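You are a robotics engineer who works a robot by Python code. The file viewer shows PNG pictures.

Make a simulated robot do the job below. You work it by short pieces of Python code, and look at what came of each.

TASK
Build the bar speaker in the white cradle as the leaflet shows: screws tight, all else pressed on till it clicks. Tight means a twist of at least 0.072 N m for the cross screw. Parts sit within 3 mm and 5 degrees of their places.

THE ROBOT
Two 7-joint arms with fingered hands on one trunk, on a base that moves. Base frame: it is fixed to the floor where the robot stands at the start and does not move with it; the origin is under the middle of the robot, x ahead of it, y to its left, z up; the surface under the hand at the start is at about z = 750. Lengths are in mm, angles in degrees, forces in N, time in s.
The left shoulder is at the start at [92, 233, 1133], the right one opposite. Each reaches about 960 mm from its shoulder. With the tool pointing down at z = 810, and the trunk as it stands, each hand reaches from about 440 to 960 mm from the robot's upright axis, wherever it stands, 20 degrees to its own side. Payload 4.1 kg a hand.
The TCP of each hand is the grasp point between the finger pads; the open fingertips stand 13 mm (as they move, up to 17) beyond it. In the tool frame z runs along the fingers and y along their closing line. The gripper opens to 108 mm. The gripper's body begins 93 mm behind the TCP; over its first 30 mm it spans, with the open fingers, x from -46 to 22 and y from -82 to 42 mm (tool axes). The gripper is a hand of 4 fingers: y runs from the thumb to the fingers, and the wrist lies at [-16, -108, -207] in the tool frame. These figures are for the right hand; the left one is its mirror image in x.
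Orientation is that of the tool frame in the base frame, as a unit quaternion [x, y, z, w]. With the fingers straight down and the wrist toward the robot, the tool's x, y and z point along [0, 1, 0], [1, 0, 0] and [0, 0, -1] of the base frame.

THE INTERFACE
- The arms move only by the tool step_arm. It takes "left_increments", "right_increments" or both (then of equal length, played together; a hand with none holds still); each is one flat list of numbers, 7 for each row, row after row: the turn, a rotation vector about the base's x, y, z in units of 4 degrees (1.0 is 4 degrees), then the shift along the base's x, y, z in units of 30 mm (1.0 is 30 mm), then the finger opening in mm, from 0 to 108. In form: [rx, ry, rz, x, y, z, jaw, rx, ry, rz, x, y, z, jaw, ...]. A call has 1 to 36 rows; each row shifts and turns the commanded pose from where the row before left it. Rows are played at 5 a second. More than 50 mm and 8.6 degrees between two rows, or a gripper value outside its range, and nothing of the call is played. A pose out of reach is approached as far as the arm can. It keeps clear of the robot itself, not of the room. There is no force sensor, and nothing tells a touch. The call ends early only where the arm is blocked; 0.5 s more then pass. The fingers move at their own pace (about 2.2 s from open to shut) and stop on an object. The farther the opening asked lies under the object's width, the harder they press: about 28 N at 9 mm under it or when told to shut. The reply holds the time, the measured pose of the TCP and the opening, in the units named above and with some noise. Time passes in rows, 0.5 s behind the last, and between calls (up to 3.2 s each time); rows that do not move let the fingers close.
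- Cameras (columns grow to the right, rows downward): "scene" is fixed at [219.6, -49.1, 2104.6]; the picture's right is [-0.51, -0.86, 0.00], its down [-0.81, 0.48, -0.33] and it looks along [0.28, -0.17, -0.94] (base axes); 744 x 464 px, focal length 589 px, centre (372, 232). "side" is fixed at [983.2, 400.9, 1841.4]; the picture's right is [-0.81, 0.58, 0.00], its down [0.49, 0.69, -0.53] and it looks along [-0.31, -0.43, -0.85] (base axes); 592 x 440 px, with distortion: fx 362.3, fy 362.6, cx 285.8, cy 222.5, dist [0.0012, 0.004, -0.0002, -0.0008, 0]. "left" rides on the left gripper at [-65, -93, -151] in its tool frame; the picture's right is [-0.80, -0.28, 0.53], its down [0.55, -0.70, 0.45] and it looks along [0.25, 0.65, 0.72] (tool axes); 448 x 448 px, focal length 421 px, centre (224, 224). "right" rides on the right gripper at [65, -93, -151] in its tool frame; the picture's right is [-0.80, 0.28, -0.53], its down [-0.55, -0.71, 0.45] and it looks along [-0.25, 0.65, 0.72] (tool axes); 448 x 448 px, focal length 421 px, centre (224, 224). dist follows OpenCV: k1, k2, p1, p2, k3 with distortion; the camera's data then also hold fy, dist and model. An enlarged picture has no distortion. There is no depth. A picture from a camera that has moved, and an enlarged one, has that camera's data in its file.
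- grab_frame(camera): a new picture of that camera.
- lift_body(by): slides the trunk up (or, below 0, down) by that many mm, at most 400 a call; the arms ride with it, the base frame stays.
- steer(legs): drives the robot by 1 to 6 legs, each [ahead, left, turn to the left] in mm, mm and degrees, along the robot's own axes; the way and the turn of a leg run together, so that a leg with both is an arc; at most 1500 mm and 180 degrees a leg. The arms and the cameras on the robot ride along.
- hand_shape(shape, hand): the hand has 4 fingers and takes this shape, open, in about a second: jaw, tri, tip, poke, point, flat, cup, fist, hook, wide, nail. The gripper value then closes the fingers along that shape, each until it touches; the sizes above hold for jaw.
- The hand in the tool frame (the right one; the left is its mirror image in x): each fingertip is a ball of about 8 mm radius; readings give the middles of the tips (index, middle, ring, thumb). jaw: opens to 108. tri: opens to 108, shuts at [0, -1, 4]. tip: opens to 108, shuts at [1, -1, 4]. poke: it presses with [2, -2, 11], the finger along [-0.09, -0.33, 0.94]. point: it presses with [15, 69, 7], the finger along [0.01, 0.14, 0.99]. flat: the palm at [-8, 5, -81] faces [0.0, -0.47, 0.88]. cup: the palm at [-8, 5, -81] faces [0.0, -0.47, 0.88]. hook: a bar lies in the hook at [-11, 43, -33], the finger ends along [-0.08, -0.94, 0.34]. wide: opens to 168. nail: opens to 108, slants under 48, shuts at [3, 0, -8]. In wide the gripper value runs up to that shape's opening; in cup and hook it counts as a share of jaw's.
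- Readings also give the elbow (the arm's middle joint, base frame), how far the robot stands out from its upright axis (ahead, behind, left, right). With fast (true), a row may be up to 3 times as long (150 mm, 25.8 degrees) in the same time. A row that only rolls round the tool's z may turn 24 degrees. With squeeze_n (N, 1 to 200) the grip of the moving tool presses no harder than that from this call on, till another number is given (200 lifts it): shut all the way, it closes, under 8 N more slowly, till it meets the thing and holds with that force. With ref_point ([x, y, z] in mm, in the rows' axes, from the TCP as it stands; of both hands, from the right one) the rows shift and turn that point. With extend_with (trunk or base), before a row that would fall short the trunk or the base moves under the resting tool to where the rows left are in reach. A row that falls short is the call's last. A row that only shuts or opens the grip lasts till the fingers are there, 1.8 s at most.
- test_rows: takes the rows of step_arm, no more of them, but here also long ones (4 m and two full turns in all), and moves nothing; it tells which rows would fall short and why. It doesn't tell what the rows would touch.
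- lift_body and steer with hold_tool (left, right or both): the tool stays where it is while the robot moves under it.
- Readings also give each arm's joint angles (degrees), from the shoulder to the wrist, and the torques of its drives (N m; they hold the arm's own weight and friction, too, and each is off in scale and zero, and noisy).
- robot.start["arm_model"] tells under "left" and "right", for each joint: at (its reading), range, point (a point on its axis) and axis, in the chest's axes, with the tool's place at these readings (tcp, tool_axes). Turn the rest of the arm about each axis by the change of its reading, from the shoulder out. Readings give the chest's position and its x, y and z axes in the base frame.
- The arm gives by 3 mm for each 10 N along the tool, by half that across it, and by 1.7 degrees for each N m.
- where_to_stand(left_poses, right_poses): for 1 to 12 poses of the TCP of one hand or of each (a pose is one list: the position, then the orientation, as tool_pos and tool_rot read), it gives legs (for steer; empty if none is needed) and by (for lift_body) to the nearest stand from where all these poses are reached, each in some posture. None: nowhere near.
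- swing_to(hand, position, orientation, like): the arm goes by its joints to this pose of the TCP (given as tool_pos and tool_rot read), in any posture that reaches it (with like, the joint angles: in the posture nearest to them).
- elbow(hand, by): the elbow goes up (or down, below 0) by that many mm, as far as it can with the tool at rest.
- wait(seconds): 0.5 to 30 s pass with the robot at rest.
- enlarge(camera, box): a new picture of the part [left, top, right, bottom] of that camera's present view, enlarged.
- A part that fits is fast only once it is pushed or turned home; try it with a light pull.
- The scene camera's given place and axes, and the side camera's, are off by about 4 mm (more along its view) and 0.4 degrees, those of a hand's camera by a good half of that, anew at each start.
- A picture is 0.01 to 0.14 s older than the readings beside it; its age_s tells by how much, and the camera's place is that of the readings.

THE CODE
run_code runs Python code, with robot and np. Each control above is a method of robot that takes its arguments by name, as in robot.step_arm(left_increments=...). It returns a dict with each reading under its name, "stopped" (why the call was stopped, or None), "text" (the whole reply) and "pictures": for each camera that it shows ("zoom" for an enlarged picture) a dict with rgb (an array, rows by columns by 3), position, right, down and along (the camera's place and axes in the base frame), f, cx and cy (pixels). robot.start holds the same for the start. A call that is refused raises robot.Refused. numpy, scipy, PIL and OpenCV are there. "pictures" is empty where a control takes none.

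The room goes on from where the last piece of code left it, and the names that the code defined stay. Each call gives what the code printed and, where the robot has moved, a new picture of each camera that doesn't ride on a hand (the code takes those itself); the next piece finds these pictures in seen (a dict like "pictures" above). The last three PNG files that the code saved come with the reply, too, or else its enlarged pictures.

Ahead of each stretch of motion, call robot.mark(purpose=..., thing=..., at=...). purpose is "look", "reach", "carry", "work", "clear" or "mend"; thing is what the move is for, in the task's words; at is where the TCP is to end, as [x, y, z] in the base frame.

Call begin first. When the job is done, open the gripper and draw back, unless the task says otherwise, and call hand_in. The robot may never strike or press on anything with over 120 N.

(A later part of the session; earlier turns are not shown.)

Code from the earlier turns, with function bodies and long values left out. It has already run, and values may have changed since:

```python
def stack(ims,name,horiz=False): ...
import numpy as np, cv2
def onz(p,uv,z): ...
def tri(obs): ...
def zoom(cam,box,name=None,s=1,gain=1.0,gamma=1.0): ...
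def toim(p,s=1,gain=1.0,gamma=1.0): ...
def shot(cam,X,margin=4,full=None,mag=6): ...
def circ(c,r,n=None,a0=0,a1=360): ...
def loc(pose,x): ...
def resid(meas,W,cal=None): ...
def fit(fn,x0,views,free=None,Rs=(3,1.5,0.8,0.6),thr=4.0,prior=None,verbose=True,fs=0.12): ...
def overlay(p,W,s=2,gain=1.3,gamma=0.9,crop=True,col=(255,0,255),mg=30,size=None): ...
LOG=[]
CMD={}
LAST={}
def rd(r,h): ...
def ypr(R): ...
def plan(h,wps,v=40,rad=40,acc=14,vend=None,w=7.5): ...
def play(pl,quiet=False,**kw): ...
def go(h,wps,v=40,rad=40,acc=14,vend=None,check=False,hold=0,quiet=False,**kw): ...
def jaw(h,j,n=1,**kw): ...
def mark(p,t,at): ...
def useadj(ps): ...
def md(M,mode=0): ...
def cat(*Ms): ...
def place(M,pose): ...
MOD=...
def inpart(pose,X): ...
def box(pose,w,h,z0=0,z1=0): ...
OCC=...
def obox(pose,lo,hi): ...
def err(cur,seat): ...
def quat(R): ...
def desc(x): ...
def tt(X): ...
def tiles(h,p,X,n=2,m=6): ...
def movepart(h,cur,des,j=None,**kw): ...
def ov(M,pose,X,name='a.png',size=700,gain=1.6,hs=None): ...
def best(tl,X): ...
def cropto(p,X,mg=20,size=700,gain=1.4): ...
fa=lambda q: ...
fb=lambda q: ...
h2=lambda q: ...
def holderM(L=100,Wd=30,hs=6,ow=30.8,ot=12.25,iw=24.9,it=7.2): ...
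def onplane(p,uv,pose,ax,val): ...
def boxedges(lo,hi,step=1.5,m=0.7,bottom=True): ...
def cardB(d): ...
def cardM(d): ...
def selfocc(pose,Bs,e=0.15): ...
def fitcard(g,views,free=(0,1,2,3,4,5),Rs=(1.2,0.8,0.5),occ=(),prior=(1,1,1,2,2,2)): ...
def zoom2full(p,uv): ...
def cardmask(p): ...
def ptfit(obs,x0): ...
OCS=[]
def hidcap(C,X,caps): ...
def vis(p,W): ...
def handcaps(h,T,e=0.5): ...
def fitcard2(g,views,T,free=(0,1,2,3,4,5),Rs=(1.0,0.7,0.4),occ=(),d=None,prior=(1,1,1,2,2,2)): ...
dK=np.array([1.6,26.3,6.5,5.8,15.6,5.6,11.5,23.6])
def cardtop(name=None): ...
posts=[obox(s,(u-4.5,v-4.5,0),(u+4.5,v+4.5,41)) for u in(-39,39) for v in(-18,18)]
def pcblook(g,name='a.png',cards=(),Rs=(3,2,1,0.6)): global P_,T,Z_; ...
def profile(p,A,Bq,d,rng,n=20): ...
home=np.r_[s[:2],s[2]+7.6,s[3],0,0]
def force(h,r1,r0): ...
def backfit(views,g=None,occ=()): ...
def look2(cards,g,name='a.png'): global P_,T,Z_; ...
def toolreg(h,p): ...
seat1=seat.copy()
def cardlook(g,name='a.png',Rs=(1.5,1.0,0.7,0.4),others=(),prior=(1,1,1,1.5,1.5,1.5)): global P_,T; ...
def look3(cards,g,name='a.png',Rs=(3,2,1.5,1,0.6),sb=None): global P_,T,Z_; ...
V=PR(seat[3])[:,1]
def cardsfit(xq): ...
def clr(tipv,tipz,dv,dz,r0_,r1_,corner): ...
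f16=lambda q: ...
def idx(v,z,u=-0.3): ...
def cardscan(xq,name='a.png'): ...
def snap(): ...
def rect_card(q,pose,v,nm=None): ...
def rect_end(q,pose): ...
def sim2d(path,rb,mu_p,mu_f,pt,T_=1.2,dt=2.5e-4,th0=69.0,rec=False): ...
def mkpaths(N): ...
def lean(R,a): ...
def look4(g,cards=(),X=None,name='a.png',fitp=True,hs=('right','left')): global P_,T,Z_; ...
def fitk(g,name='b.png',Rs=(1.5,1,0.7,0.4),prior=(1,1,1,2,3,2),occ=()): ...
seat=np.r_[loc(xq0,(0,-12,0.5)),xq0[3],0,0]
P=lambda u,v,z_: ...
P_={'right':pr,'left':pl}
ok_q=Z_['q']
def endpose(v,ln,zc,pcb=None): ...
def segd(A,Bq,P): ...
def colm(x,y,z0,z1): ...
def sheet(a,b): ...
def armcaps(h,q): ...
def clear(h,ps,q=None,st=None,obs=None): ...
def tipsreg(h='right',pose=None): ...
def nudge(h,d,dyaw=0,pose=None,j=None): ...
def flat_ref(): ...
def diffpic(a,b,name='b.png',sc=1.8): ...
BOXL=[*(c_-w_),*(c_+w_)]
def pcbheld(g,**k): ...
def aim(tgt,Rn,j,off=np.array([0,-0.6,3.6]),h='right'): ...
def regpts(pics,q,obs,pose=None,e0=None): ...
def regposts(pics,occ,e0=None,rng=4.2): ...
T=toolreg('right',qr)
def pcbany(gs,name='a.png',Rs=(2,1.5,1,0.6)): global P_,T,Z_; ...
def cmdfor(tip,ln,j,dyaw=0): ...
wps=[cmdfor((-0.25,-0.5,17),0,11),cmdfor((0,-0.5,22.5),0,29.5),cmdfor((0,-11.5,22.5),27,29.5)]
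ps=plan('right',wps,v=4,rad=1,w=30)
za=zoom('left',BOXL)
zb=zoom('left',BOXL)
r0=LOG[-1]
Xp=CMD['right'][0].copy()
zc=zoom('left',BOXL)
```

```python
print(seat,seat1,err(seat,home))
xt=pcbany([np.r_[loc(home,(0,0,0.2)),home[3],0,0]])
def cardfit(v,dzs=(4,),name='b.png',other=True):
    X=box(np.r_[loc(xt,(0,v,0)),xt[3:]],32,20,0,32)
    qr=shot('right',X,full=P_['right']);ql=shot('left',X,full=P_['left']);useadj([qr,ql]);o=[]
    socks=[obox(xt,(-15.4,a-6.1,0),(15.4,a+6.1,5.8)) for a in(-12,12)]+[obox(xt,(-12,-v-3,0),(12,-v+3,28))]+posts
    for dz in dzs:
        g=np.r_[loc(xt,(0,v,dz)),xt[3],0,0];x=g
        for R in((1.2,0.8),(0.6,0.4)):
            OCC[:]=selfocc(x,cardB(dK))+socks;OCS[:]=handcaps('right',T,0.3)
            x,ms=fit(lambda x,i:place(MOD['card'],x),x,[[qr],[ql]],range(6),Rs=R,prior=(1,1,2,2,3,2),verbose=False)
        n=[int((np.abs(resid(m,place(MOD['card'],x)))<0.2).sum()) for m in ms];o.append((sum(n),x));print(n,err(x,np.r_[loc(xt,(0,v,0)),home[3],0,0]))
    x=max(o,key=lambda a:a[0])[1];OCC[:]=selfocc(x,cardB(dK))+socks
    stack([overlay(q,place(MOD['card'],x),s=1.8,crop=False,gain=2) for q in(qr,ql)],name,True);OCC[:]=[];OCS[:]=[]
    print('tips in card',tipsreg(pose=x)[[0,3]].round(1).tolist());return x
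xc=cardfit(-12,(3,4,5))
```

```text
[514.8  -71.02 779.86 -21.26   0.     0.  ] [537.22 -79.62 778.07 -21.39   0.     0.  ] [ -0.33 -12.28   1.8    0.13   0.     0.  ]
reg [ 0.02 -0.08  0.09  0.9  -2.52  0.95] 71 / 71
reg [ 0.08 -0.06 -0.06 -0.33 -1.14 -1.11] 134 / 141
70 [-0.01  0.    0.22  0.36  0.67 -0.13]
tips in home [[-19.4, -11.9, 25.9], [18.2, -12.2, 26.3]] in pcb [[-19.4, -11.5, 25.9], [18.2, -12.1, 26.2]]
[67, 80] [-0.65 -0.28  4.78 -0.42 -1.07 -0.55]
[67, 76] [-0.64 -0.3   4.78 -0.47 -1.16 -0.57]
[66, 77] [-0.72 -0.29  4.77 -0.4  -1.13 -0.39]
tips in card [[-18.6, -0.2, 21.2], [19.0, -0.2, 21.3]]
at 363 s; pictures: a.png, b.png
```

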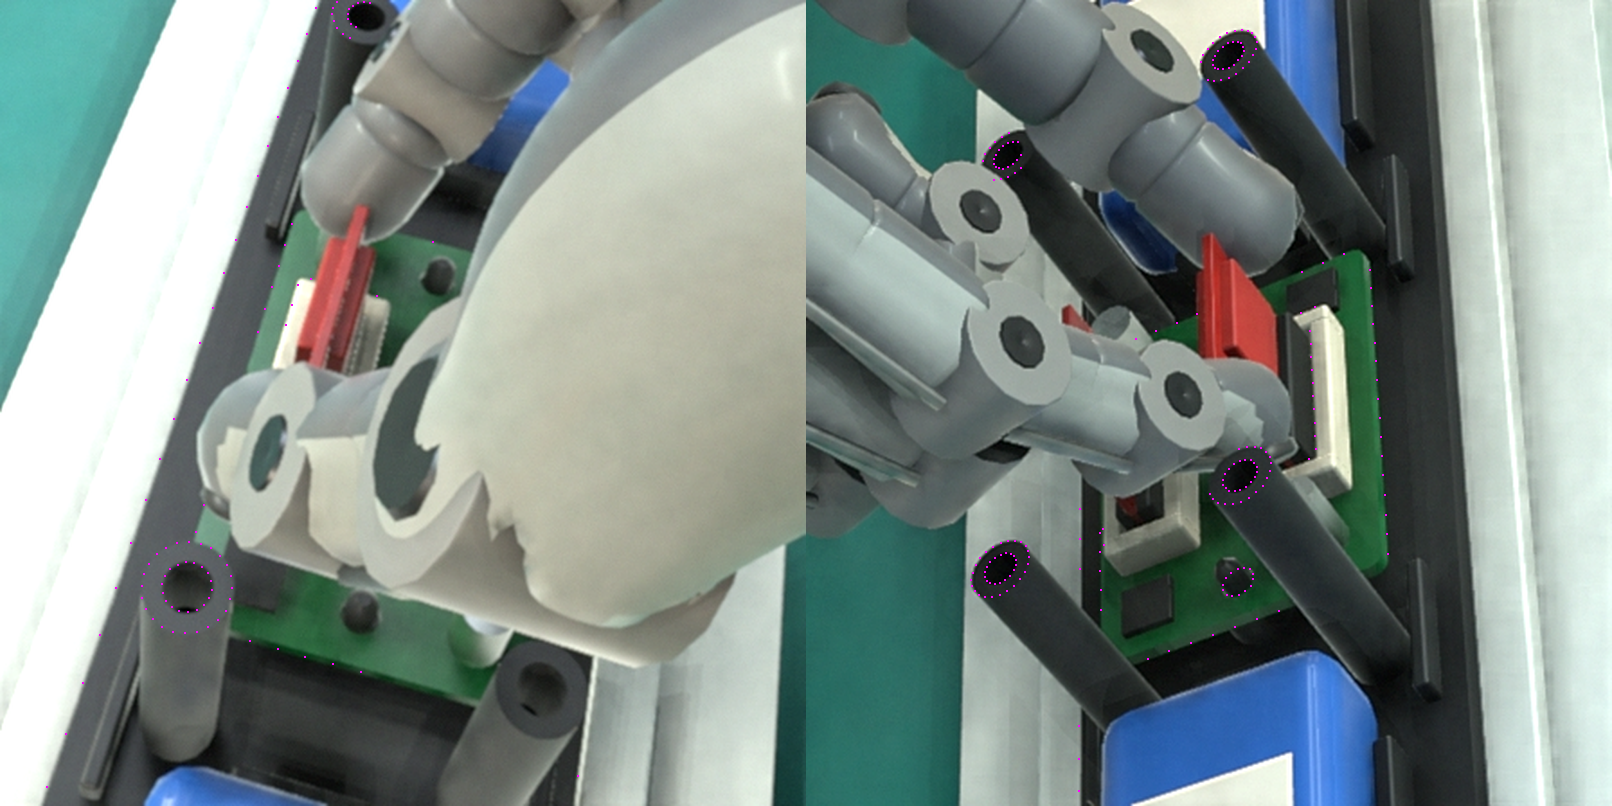

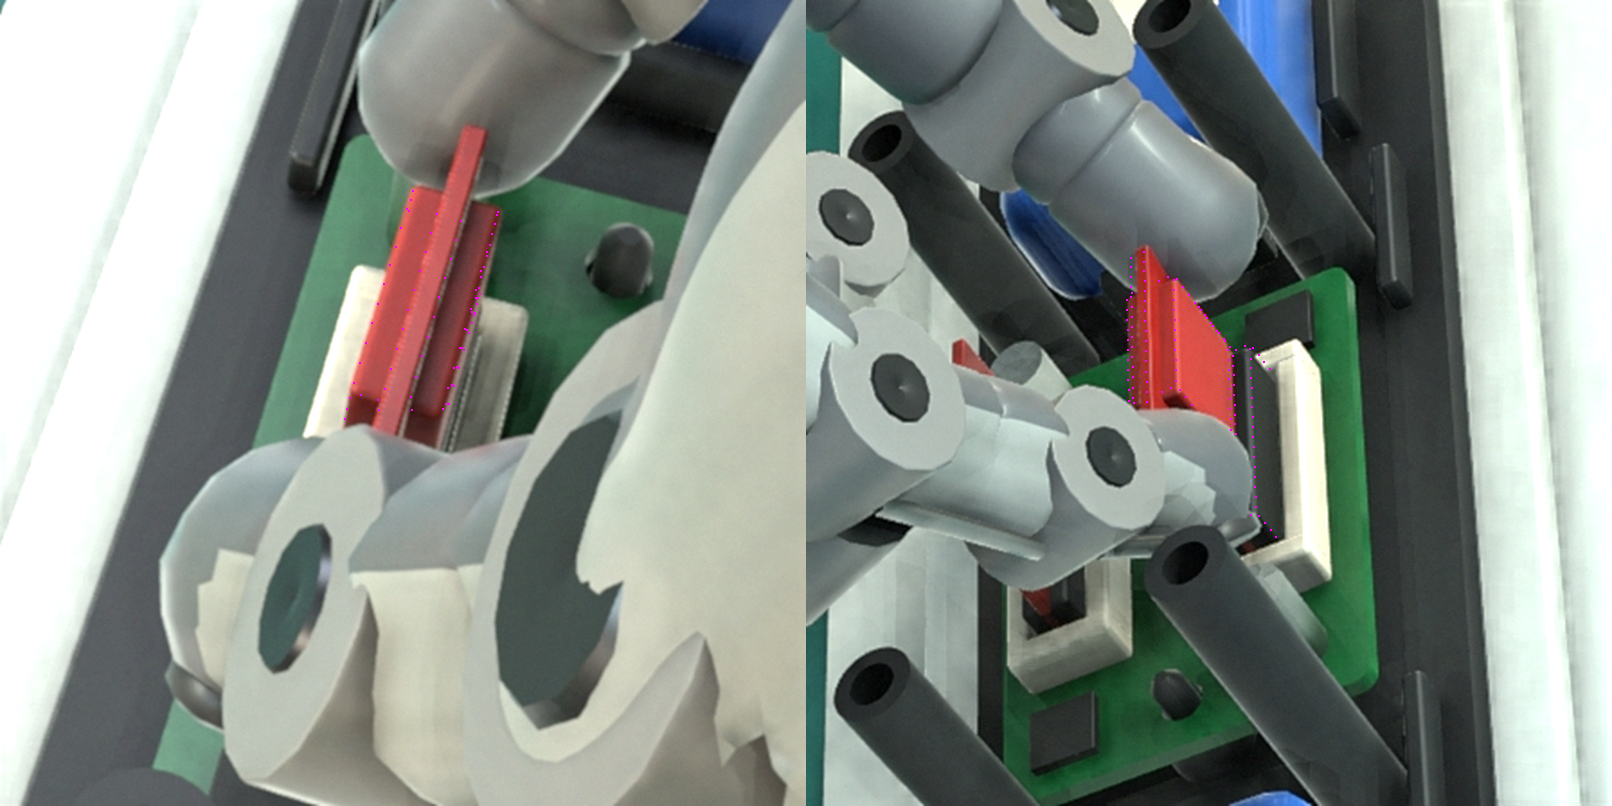

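```python
r0=LOG[-1];Xp=CMD['right'][0].copy()
mark('work','red card',Xp+[0,0,-6])
go('right',[nudge('right',(0.5,-0.2,-2)),nudge('right',(0.5,-0.5,-7.3))],v=1.6,rad=1,squeeze_n=6)
print(force('right',LAST,r0))
xt=pcbany([np.r_[loc(home,(0,0,0.2)),home[3],0,0]]);xc=cardfit(-12,(0.5,1.5))
```

```text
right t 364.3 pos [516.  -71.2 800.4] ypr [66.03 -0.76 27.61] err [ 1.9  -1.15  1.07] w 0.1
   tips [[0.7, 9.5, 5.8], [-8.7, -4.0, -51.1], [-27.5, -8.3, -58.8], [0.9, -8.5, 4.1]] q [66.5, 7.2, -63.9, 60.8, 100.3, -58.5, -18.6] chest 1192.1
[ 1.04 -0.52  0.72]
reg [-0.01 -0.12  0.14 -0.61 -3.2  -0.82] 85 / 85
reg [ 0.04 -0.07 -0.06 -0.29 -0.86 -1.17] 113 / 120
51 [-0.2  -0.12  0.26  0.47 -0.71  0.31]
tips in home [[-8.8, -14.3, 17.5], [9.2, -14.5, 18.8]] in pcb [[-8.8, -14.3, 17.0], [9.2, -14.7, 18.4]]
[0, 3] [ 0.13 -0.49  0.22  2.23 -3.15 -0.47]
[0, 4] [-0.53  0.94  0.88  0.45  2.82 -0.31]
tips in card [[-8.1, -2.3, 16.4], [9.9, -2.5, 17.6]]
at 364 s; pictures: scene, side, a.png, b.png
```

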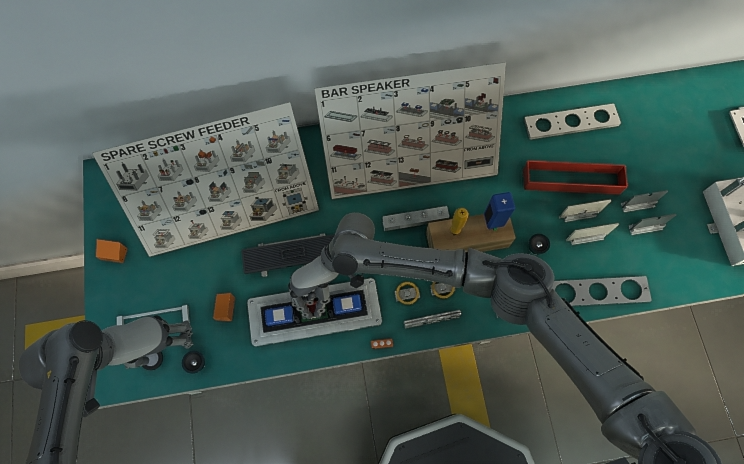

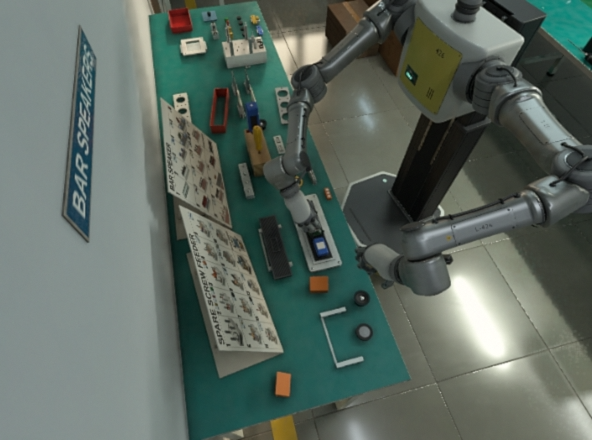

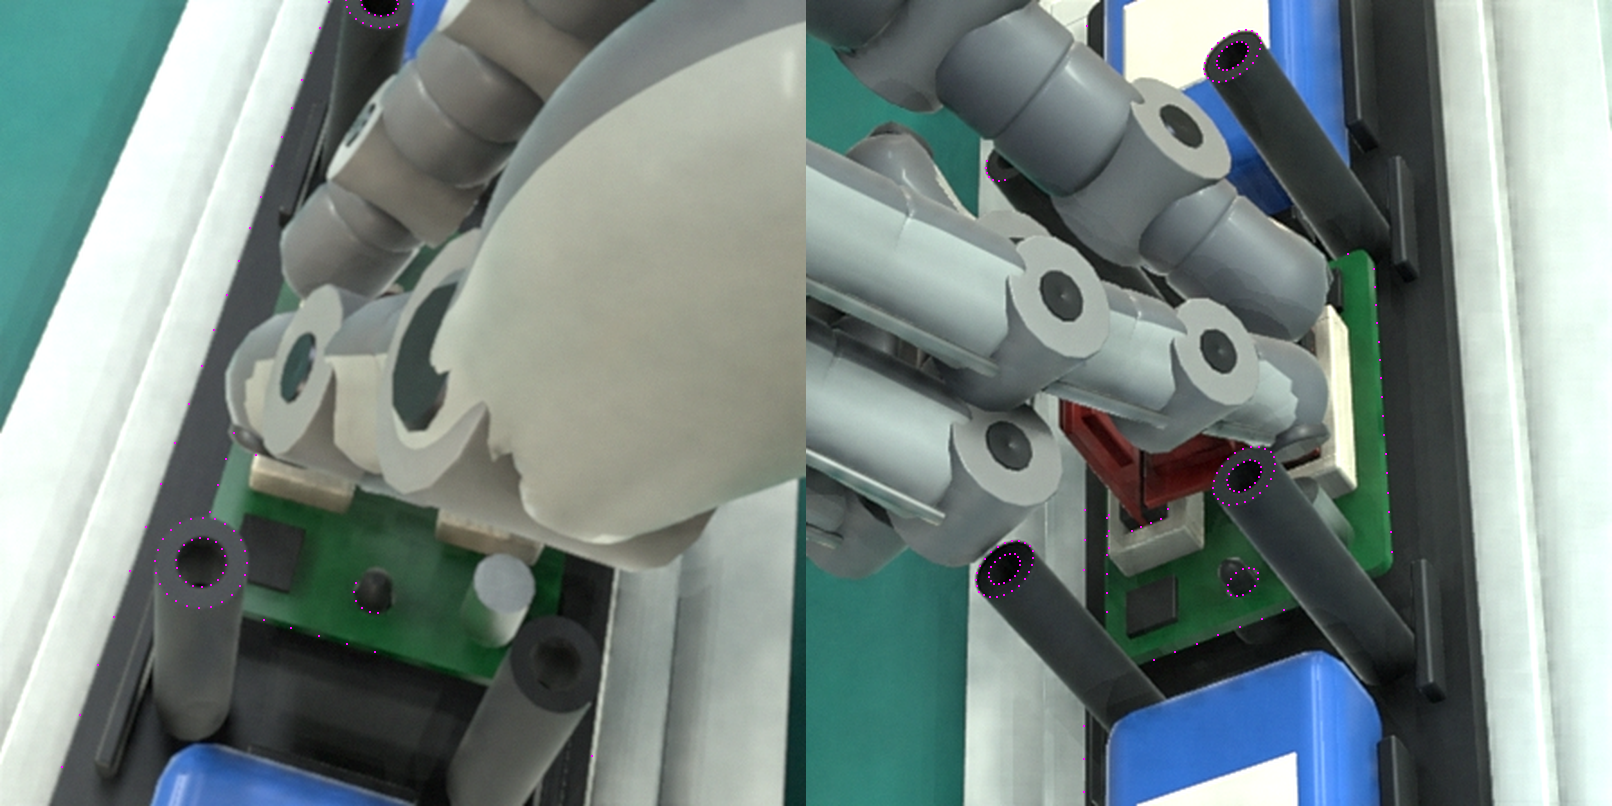

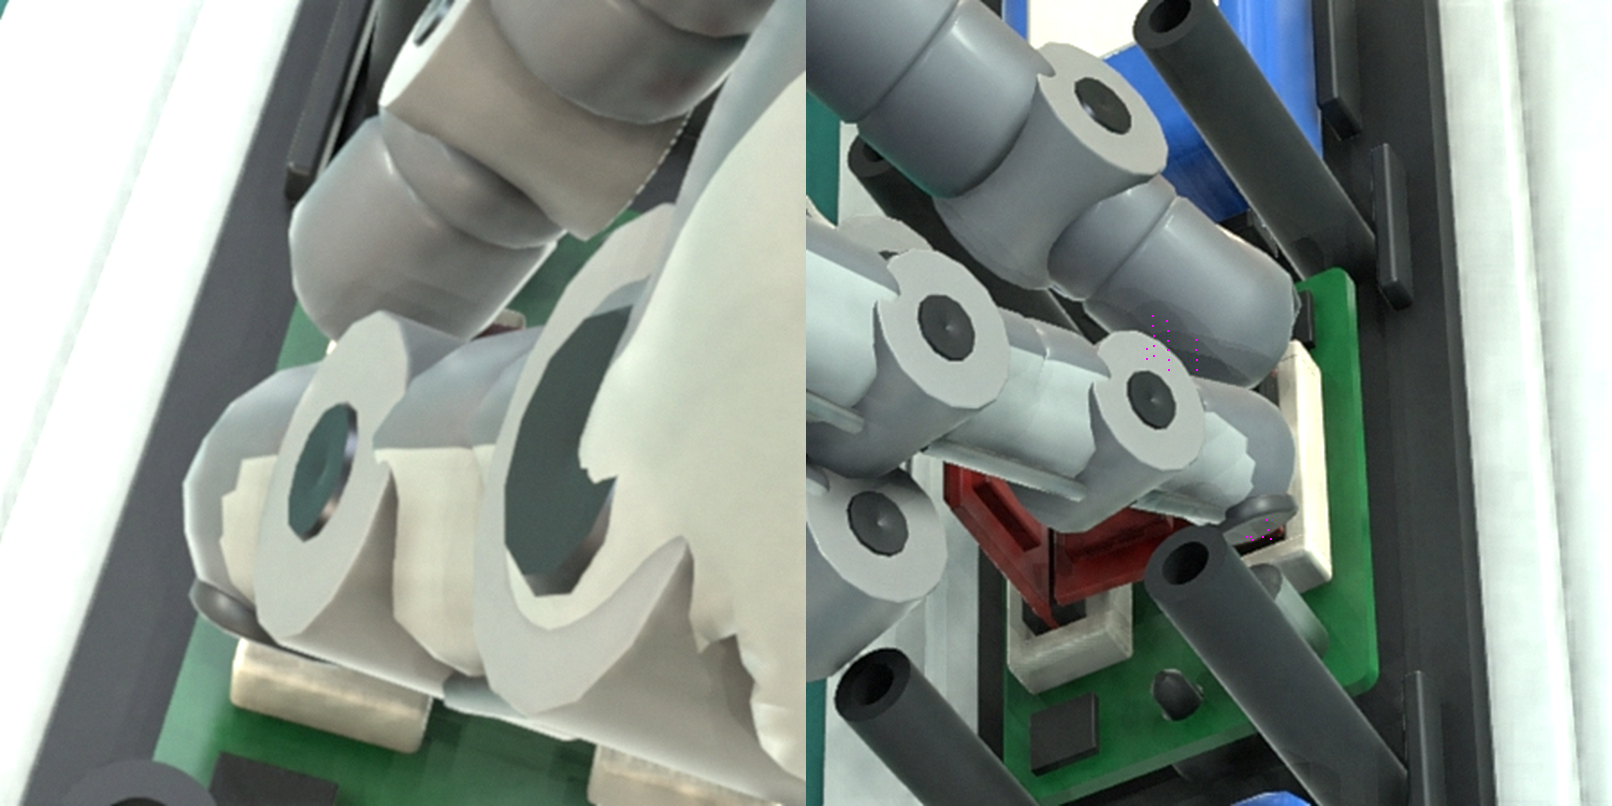

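```python
mark('mend','red card',CMD['right'][0]+[0,0,26])
X,R,J=CMD['right']
go('right',[(X+[0,0,10],None,0),(X+8*V+[0,0,26],lean(R,-14),27)],v=6,rad=4,squeeze_n=3)
xt=pcbany([np.r_[loc(home,(0,0,0.2)),home[3],0,0]])
X_=box(xt,36,44,0,28);qr=shot('right',X_,full=P_['right']);ql=shot('left',X_,full=P_['left']);useadj([qr,ql])
stack([toim(qr,1.9,2.2),toim(ql,1.9,2.2)],'b.png',True)
```

```text
right t 367.9 pos [523.1 -73.2 825.3] ypr [66.24 -1.37 13.55] err [ 1.55 -0.24 -0.03] w 27.6
   tips [[-0.3, 21.5, 3.7], [-9.4, -5.5, -51.0], [-27.1, -7.9, -59.3], [-1.2, -22.9, 3.3]] q [69.3, 13.5, -71.5, 77.4, 86.1, -49.3, -5.5] chest 1193.6
reg [-0.01 -0.    0.04 -1.33 -2.44  0.55] 90 / 93
reg [ 0.07 -0.06 -0.06 -0.3  -1.04 -1.17] 136 / 150
117 [-0.11 -0.12  0.31  0.35  0.1  -0.15]
tips in home [[-20.9, -3.3, 44.5], [23.5, -4.1, 43.5]] in pcb [[-20.7, -3.0, 44.2], [23.7, -4.1, 43.2]]
at 368 s; pictures: scene, side, a.png, b.png
```

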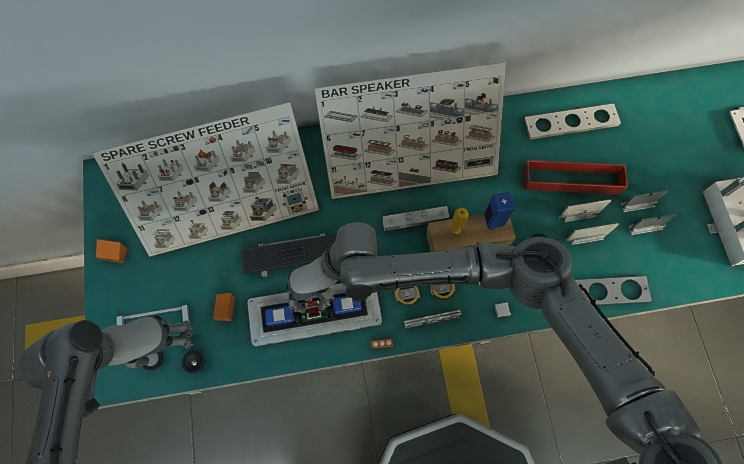

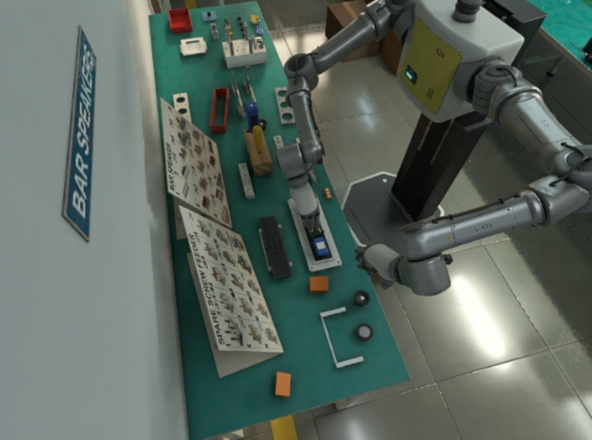

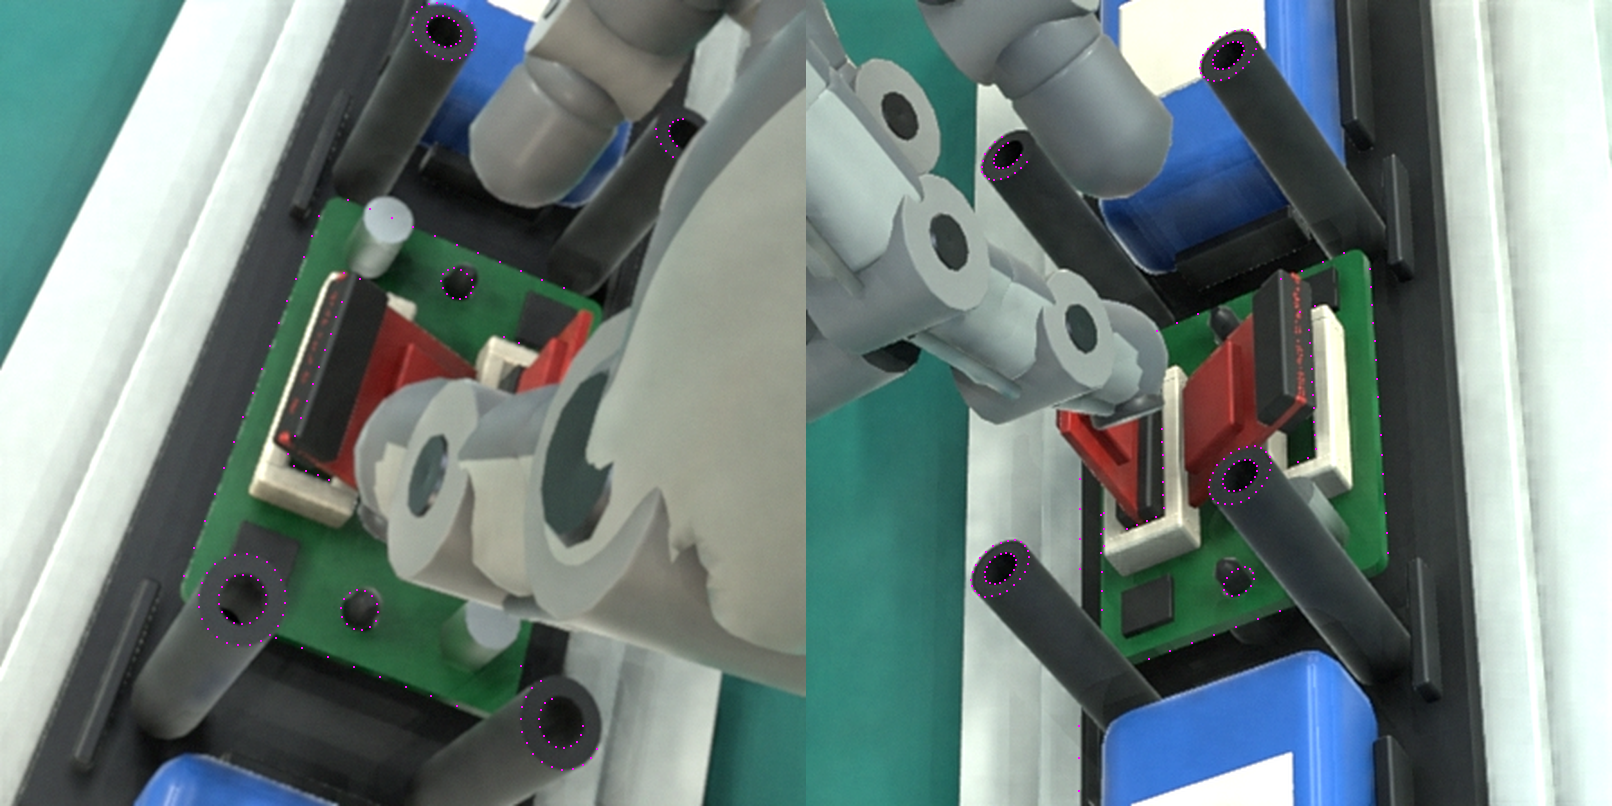

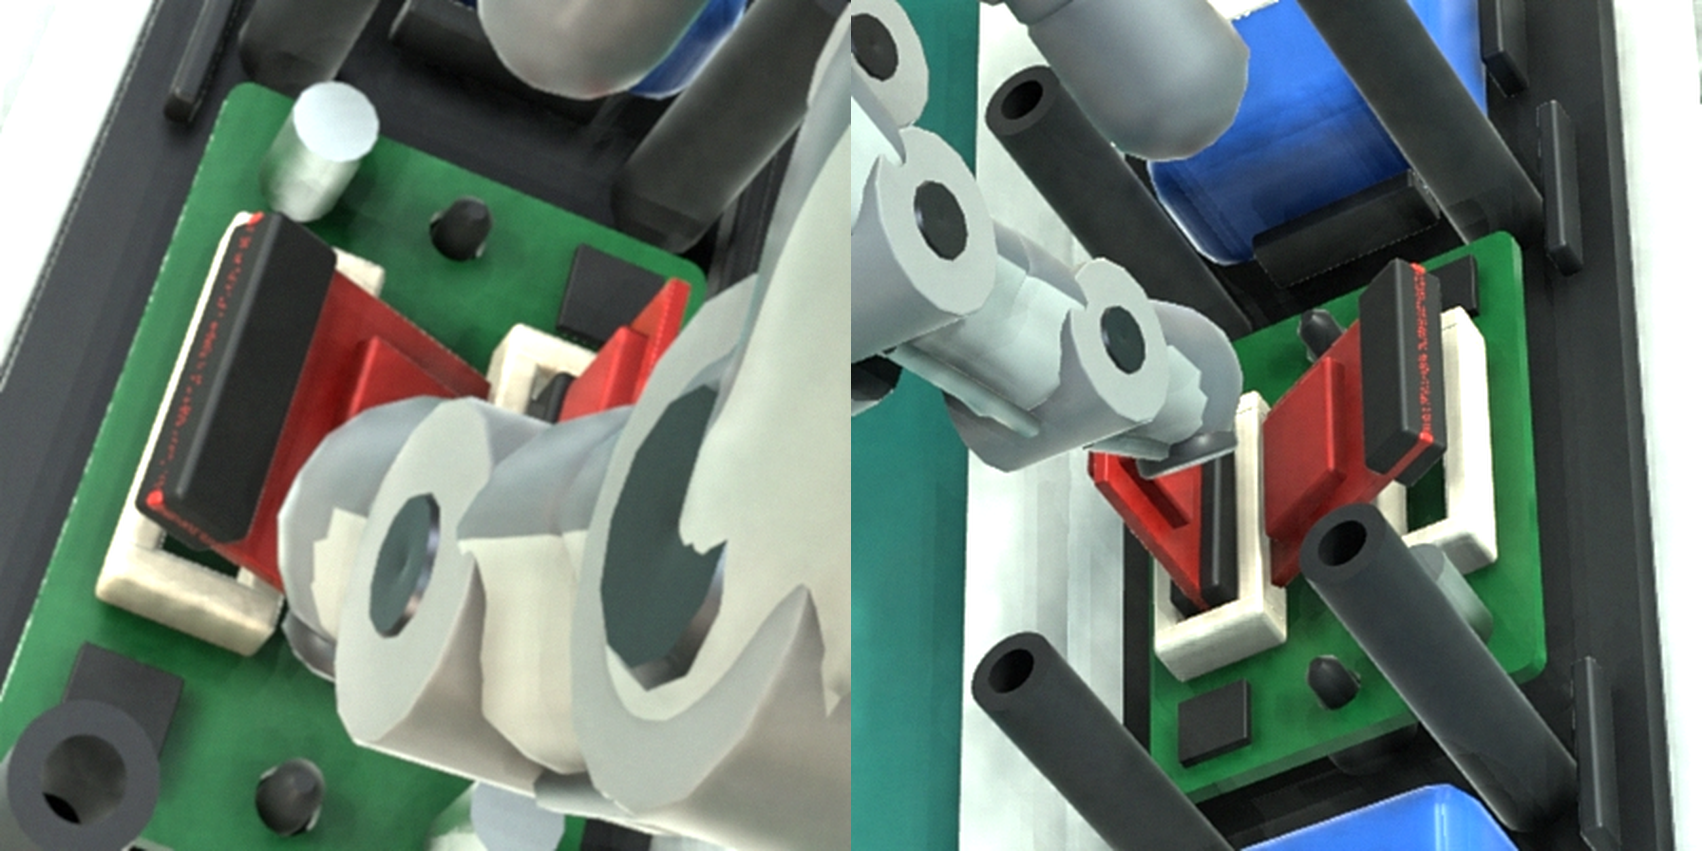

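```python
A_=1.9
obs=[(qr,np.array([257,215])/A_,(-12,0,0)),(qr,np.array([153,499])/A_,(12,0,0)),(ql,np.array([1420-851,268])/A_,(12,0,0)),(ql,np.array([1427-851,438])/A_,(-12,0,0))]
for a,b in(((qr,obs[0][1]),(ql,obs[3][1])),((qr,obs[1][1]),(ql,obs[2][1]))):
    X,e=tri([a,b]);print(inpart(xt,X),e)
```

```text
[-10.29 -17.76  14.95] [0.09 0.09]
[ 13.19 -17.88  14.68] [0.02 0.02]
at 368 s; pictures: none, as the robot has not moved
```

```python
Z_['q']=(qr,ql)
socks=[obox(xt,(-15.4,a-6.1,0),(15.4,a+6.1,5.8)) for a in(-12,12)]
def cfit(g,views,occ=(),Rs=((1.2,0.8),(0.6,0.4)),prior=(1,1,1,3,4,3),caps=None):
    x=np.array(g,float)
    for R in Rs:
        OCC[:]=selfocc(x,cardB(dK))+list(occ);OCS[:]=handcaps('right',T,0.3) if caps is None else caps
        x,ms=fit(lambda x,i:place(MOD['card'],x),x,[[q] for q in views],range(6),Rs=R,prior=prior,verbose=False)
    n=[int((np.abs(resid(m,place(MOD['card'],x)))<0.2).sum()) for m in ms];return n,x
res=[]
for a in(-114,-119,-124):
    g=np.r_[loc(xt,(1.4,-17.8,14.8)),xt[3],a,0];n,x=cfit(g,(qr,ql),socks+posts+[obox(xt,(-12,9,0),(12,18,28))]);print(n,err(x,xt));res.append((sum(n),x))
k2=max(res,key=lambda a:a[0])[1];W2=[place(MOD['card'],k2)];W2=[W2[0][vis(q,W2[0])] for q in(qr,ql)]
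res=[]
for a in(-5,-10,-15):
    g=np.r_[loc(xt,(0,11.5,2)),xt[3],a,0];n,x=cfit(g,(qr,ql),socks+posts);print(n,err(x,xt));res.append((sum(n),x))
k1=max(res,key=lambda a:a[0])[1];OCC[:]=selfocc(k1,cardB(dK))+socks;W1=place(MOD['card'],k1);W1=[W1[vis(q,W1)] for q in(qr,ql)];OCC[:]=[];OCS[:]=[]
stack([overlay(q,cat(W1[j],W2[j]),s=1.9,crop=False,gain=2.2) for j,q in enumerate((qr,ql))],'a.png',True)
print(inpart(xt,loc(k2,[(0,0,z) for z in(0,3.2,6.5,26.3)])))
```

```text
[59, 108] [   1.86  -17.52   14.52    1.17 -116.35    1.54]
[66, 116] [   1.61  -17.66   14.77    0.43 -116.48    0.71]
[51, 82] [   1.47  -17.79   14.95    0.89 -117.69    1.17]
[3, 36] [-0.12 12.13  1.65 -0.82 -0.54  0.77]
[2, 18] [  0.27  10.52   2.16  -2.65 -13.56  -1.43]
[6, 35] [  0.76  10.62   1.49  -3.26 -14.9   -1.24]
[[  1.61 -17.66  14.77]
 [  1.61 -14.8   13.34]
 [  1.6  -11.85  11.86]
 [  1.55   5.86   3.  ]]
at 368 s; pictures: a.png
```

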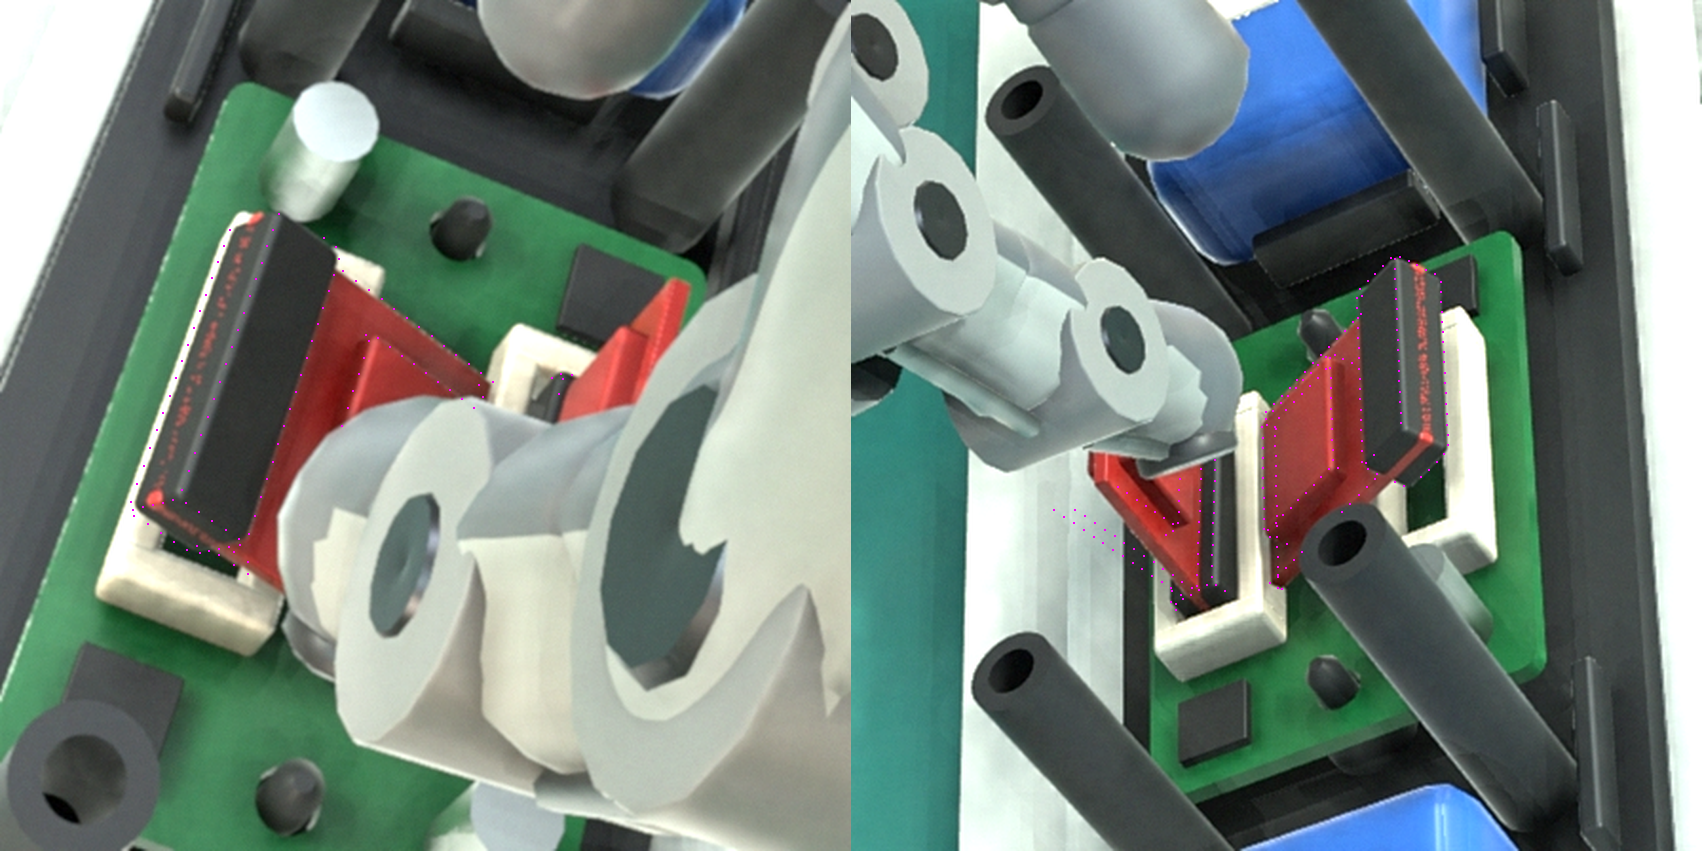

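```python
k1=res[0][1]
for h_ in(6,8,10,12):
    print(h_,inpart(xt,onz(qr,np.array([336,122])/1.9,xt[2]+h_)),inpart(xt,onz(ok_q[1],np.array([985*896/1432*0+0,0]),xt[2]+h_))[:0])
M=md(circ((0,0,0),3.5,30))
f=lambda x,i:place(md(circ((x[0],x[1],x[2]),x[3],30)),xt)
c0=inpart(xt,onz(qr,np.array([336,122])/1.9,xt[2]+9))
OCC[:]=[];OCS[:]=[]
X_=loc(xt,c0+np.array([[-6,-6,-9],[6,6,3]]));ca=shot('right',X_,full=P_['right']);cb=shot('left',X_,full=P_['left']);useadj([ca,cb])
stack([overlay(q,cat(*[f(np.r_[inpart(xt,onz(qr,np.array([336,122])/1.9,xt[2]+h_)),3.4],0) for h_ in(6,9,12)],place(md(circ((c0[0],c0[1],0),3.4,30)),xt)),s=1.7,crop=False,gain=2) for q in(ca,cb)],'a.png',True)
print(c0)
```

```text
6 [-25.79 -13.24   6.09] []
8 [-24.58 -13.47   8.09] []
10 [-23.37 -13.7   10.08] []
12 [-22.15 -13.93  12.08] []
[-23.97 -13.58   9.08]
at 368 s; pictures: a.png
```

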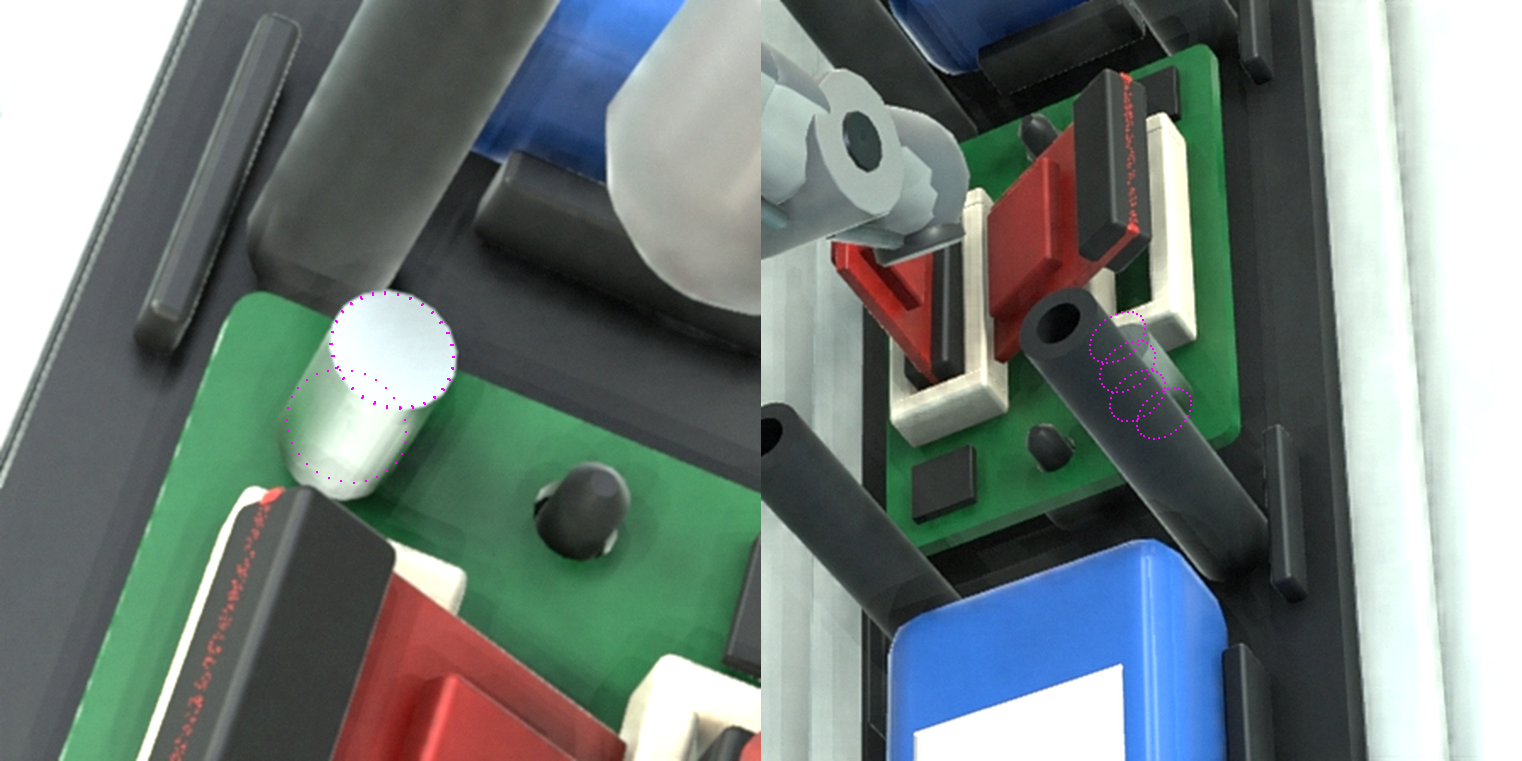

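```python
for r in LOG:
    if r['t']<150 or 'right_fingertips' not in r:continue
    X,R=rd(r,'right');tp=inpart(home,np.array(r['right_fingertips'])@R.T+X)
    if min(tp[0,2],tp[3,2])>24 or np.abs(tp[0,:2]).max()>45:continue
    d=[]
    for t_ in tp[[0,3]]:
        d.append(min(np.hypot(max(np.hypot(t_[0]-a*23.2,t_[1]-a*13.8)-3.5,0),max(t_[2]-10.3,0)) for a in(-1,1)))
    print(r['t'],r['right_shape'],ypr(R).round(),tp[0].round(1),tp[3].round(1),np.round(d,1),r['right_gripper_width'])
```

```text
154.3 tri [-23.  -3.   0.] [-8.2 28.1  9.1] [  2.  -27.8   8.2] [31.  25.3] 40.5
155.2 tri [-23.  -2.  -1.] [-9.1 26.1  2.1] [  1.1 -29.8   1.7] [31.1 25.7] 40.5
156.8 tri [-23.  -2.  -1.] [-9.5 30.2  2.6] [  1.6 -33.9   1.1] [33.1 28.4] 47.3
159.8 tri [-22.  -1.  -0.] [-6.  13.3 18.6] [  1.7 -11.6  19.2] [27.  23.2] 8.2
161.2 tri [-22.  -2.   1.] [-11.4  12.2  15.5] [ -2.7 -11.4  15.6] [25.6 18. ] 8.9
178.2 tri [-6. -4.  3.] [-11.7  17.2  19.5] [ 0.9  4.1 18.9] [30.9 22.5] 1.7
179.7 tri [-6. -4.  3.] [-12.5  14.5  15.4] [ 0.9  2.3 15.4] [27.3 22.2] 3.0
180.8 tri [-6. -4.  3.] [-12.3  18.6  12.2] [-1.   5.7 13.7] [30.8 22.3] 2.6
182.3 tri [-6. -4.  3.] [-12.3  17.7  15.8] [ 1.2  4.6 15.9] [30.4 21.1] 0.6
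183.4 tri [-6. -4.  3.] [-12.1  16.5  17.7] [ 1.3  3.3 17.8] [29.7 22.1] 1.4
186.0 tri [-6. -6.  1.] [-13.7  16.6  17.1] [-0.9  3.7 16.3] [29.1 23.4] 1.8
187.5 tri [-6. -6.  1.] [-11.9  17.9  14.7] [-0.3  4.9 14.9] [30.5 22.1] 3.1
189.4 tri [-6. -5.  1.] [-15.7  23.5  18.8] [ 3.  -3.1 16.6] [35.6 23.7] 15.5
192.1 tri [-21.  -2.  -0.] [-11.3  30.8  13.2] [-1.7 -1.8 13.4] [35.1 21.4] 17.1
193.6 tri [-21.  -2.   0.] [-10.2  30.4   9.6] [-0.2 -0.4 11.2] [33.7 23.1] 17.4
194.4 tri [-21.  -2.   0.] [-10.3  30.4  10.1] [-0.6  0.9 10.3] [33.9 23.5] 15.9
195.7 tri [-21.  -2.  -0.] [-10.5  26.7  18.3] [  1.5 -11.7  16.8] [33.6 22.2] 17.1
197.8 tri [-21.  -2.  -0.] [-8.4 17.5 16.7] [-0.2  2.1 17.2] [29.  23.7] 2.1
198.9 tri [-21.  -2.  -0.] [-8.6 19.2 19.2] [-0.7  2.8 19.2] [30.1 24.5] 1.9
199.8 tri [-21.  -2.  -0.] [-7.2 19.8 16.8] [ 1.2  3.  18. ] [28.2 22.4] 1.4
201.3 tri [-21.  -2.  -0.] [-8.3 29.9 14. ] [ 1.2 -2.2 15.2] [32.1 24.1] 15.5
218.3 tri [-22.  -4.   2.] [-8.6 -4.3 24.2] [  0.5 -20.5  23.5] [19.7 24.9] 1.6
220.2 tri [-21.  -2.   3.] [-8.2 -3.2 23.9] [  0.5 -19.7  25. ] [20.2 25.6] 0.6
221.7 tri [-21.  -2.   3.] [-7.1 -1.4 22.5] [  1.6 -17.4  22.3] [20.7 24.7] 3.0
222.8 tri [-21.  -3.   3.] [-7.1 -4.2 20.7] [  1.6 -20.2  20.4] [18.5 24.3] 3.0
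224.2 tri [-21.  -2.   3.] [-7.5 -3.1 22.4] [  1.2 -26.5  22.6] [19.7 27. ] 10.5
239.1 tip [-22.  -2.  -0.] [-0.5 27.4 17.6] [  1.  -27.6  18.3] [24.9 25.6] 38.6
240.4 tip [-22.  -2.  -0.] [-0.6 22.3 15.9] [  0.4 -19.8  16.6] [22.5 21.8] 24.6
241.5 tip [-22.  -2.  -0.] [ 1.1 20.4 19.4] [  0.7 -17.3  19.1] [21.5 22.5] 22.9
243.0 tip [-22.  -2.  -0.] [-2.  29.1 18. ] [  0.1 -25.1  16.5] [27.1 23.2] 39.1
256.5 tip [-22.  -2.   0.] [-1.  26.6 15.4] [  1.3 -25.8  13.5] [24.4 24. ] 36.9
258.2 tip [-22.  -2.   0.] [-1.2 21.2 13.5] [ -0.6 -22.1  12.8] [22.2 20.7] 25.1
259.4 tip [-22.  -2.   0.] [-0.1 21.3 18.5] [  0.8 -19.   19. ] [22.6 22.8] 26.3
261.3 tip [-22.  -2.   0.] [ 0.4 27.9 18.4] [  1.2 -26.5  18.4] [24.6 25.3] 39.5
268.1 tip [69. -1.  4.] [-23.6  -1.4  16.1] [21.4  0.4 16.2] [10.6 11.7] 32.1
269.0 tip [69. -1.  4.] [-25.    0.3  14.4] [20.   2.1 14.5] [11.5  9.6] 29.9
270.2 tip [69. -1.  4.] [-19.5   1.1  13.1] [16.4  2.9 14.5] [12.2 10.3] 22.1
279.3 tip [ 69.  -2. -65.] [-18.6 -12.3  22.8] [ 17.3 -12.8  24.1] [12.6 27.5] 22.1
279.8 tip [ 69.  -2. -65.] [-18.2 -10.7  21.7] [ 17.8 -11.2  23. ] [11.7 25.4] 22.1
280.9 tip [ 69.  -2. -65.] [-21.  -12.2  21.8] [ 20.4 -10.8  22.4] [11.5 24.5] 25.4
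296.9 tip [66. -2. 28.] [-22.2 -13.5  24.8] [ 20.4 -13.2  23. ] [14.5 26.9] 26.3
298.0 tip [66. -2. 28.] [-19.6 -12.8  24.6] [ 17.4 -13.1  23.3] [14.3 27.3] 21.9
306.8 tip [67. -2. 17.] [-20.4 -11.6  23.5] [ 15.8 -10.7  22.4] [13.2 25.2] 16.1
307.7 tip [67. -2. 17.] [-18.9 -10.   21.4] [ 16.3 -10.   20.1] [11.4 23.4] 18.4
310.0 tip [67. -2. 17.] [-20.4 -11.8  22.9] [ 15.5 -10.4  23. ] [12.6 25.3] 18.6
311.5 tip [67. -2. 17.] [-19.3 -10.6  20.1] [15.3 -9.1 19.5] [ 9.9 22.6] 17.2
353.0 tip [69. -2.  1.] [-15.2 -11.1  16.7] [11.3 -9.2 15.3] [ 8.  22.9] 8.9
354.7 tip [67. -3.  1.] [-15.9  -1.   18.4] [11.  -1.2 18.2] [13.9 17.7] 12.4
356.1 tip [67. -3.  1.] [-15.7  -1.   11.8] [11.2 -1.2 11.6] [11.5 15.8] 9.5
357.0 tip [66. -2.  1.] [-14.4  -1.1  10.3] [11.6 -0.7  9.9] [12.  15.1] 12.0
360.2 tip [65. -1. 28.] [-25.3  -9.3  21. ] [19.6 -9.6 20.6] [10.8 22.7] 27.6
361.0 tip [66. -1. 28.] [-22.9 -13.5  21.4] [ 22.  -13.3  21.1] [11.1 26. ] 27.6
362.0 tip [66. -1. 28.] [-20.6 -12.4  21.7] [ 17.  -12.7  22. ] [11.4 26.5] 21.0
364.3 tip [66. -1. 28.] [-10.3 -14.   17.6] [  7.7 -14.2  19. ] [11.9 28.8] 0.1
at 368 s; pictures: none, as the robot has not moved
```

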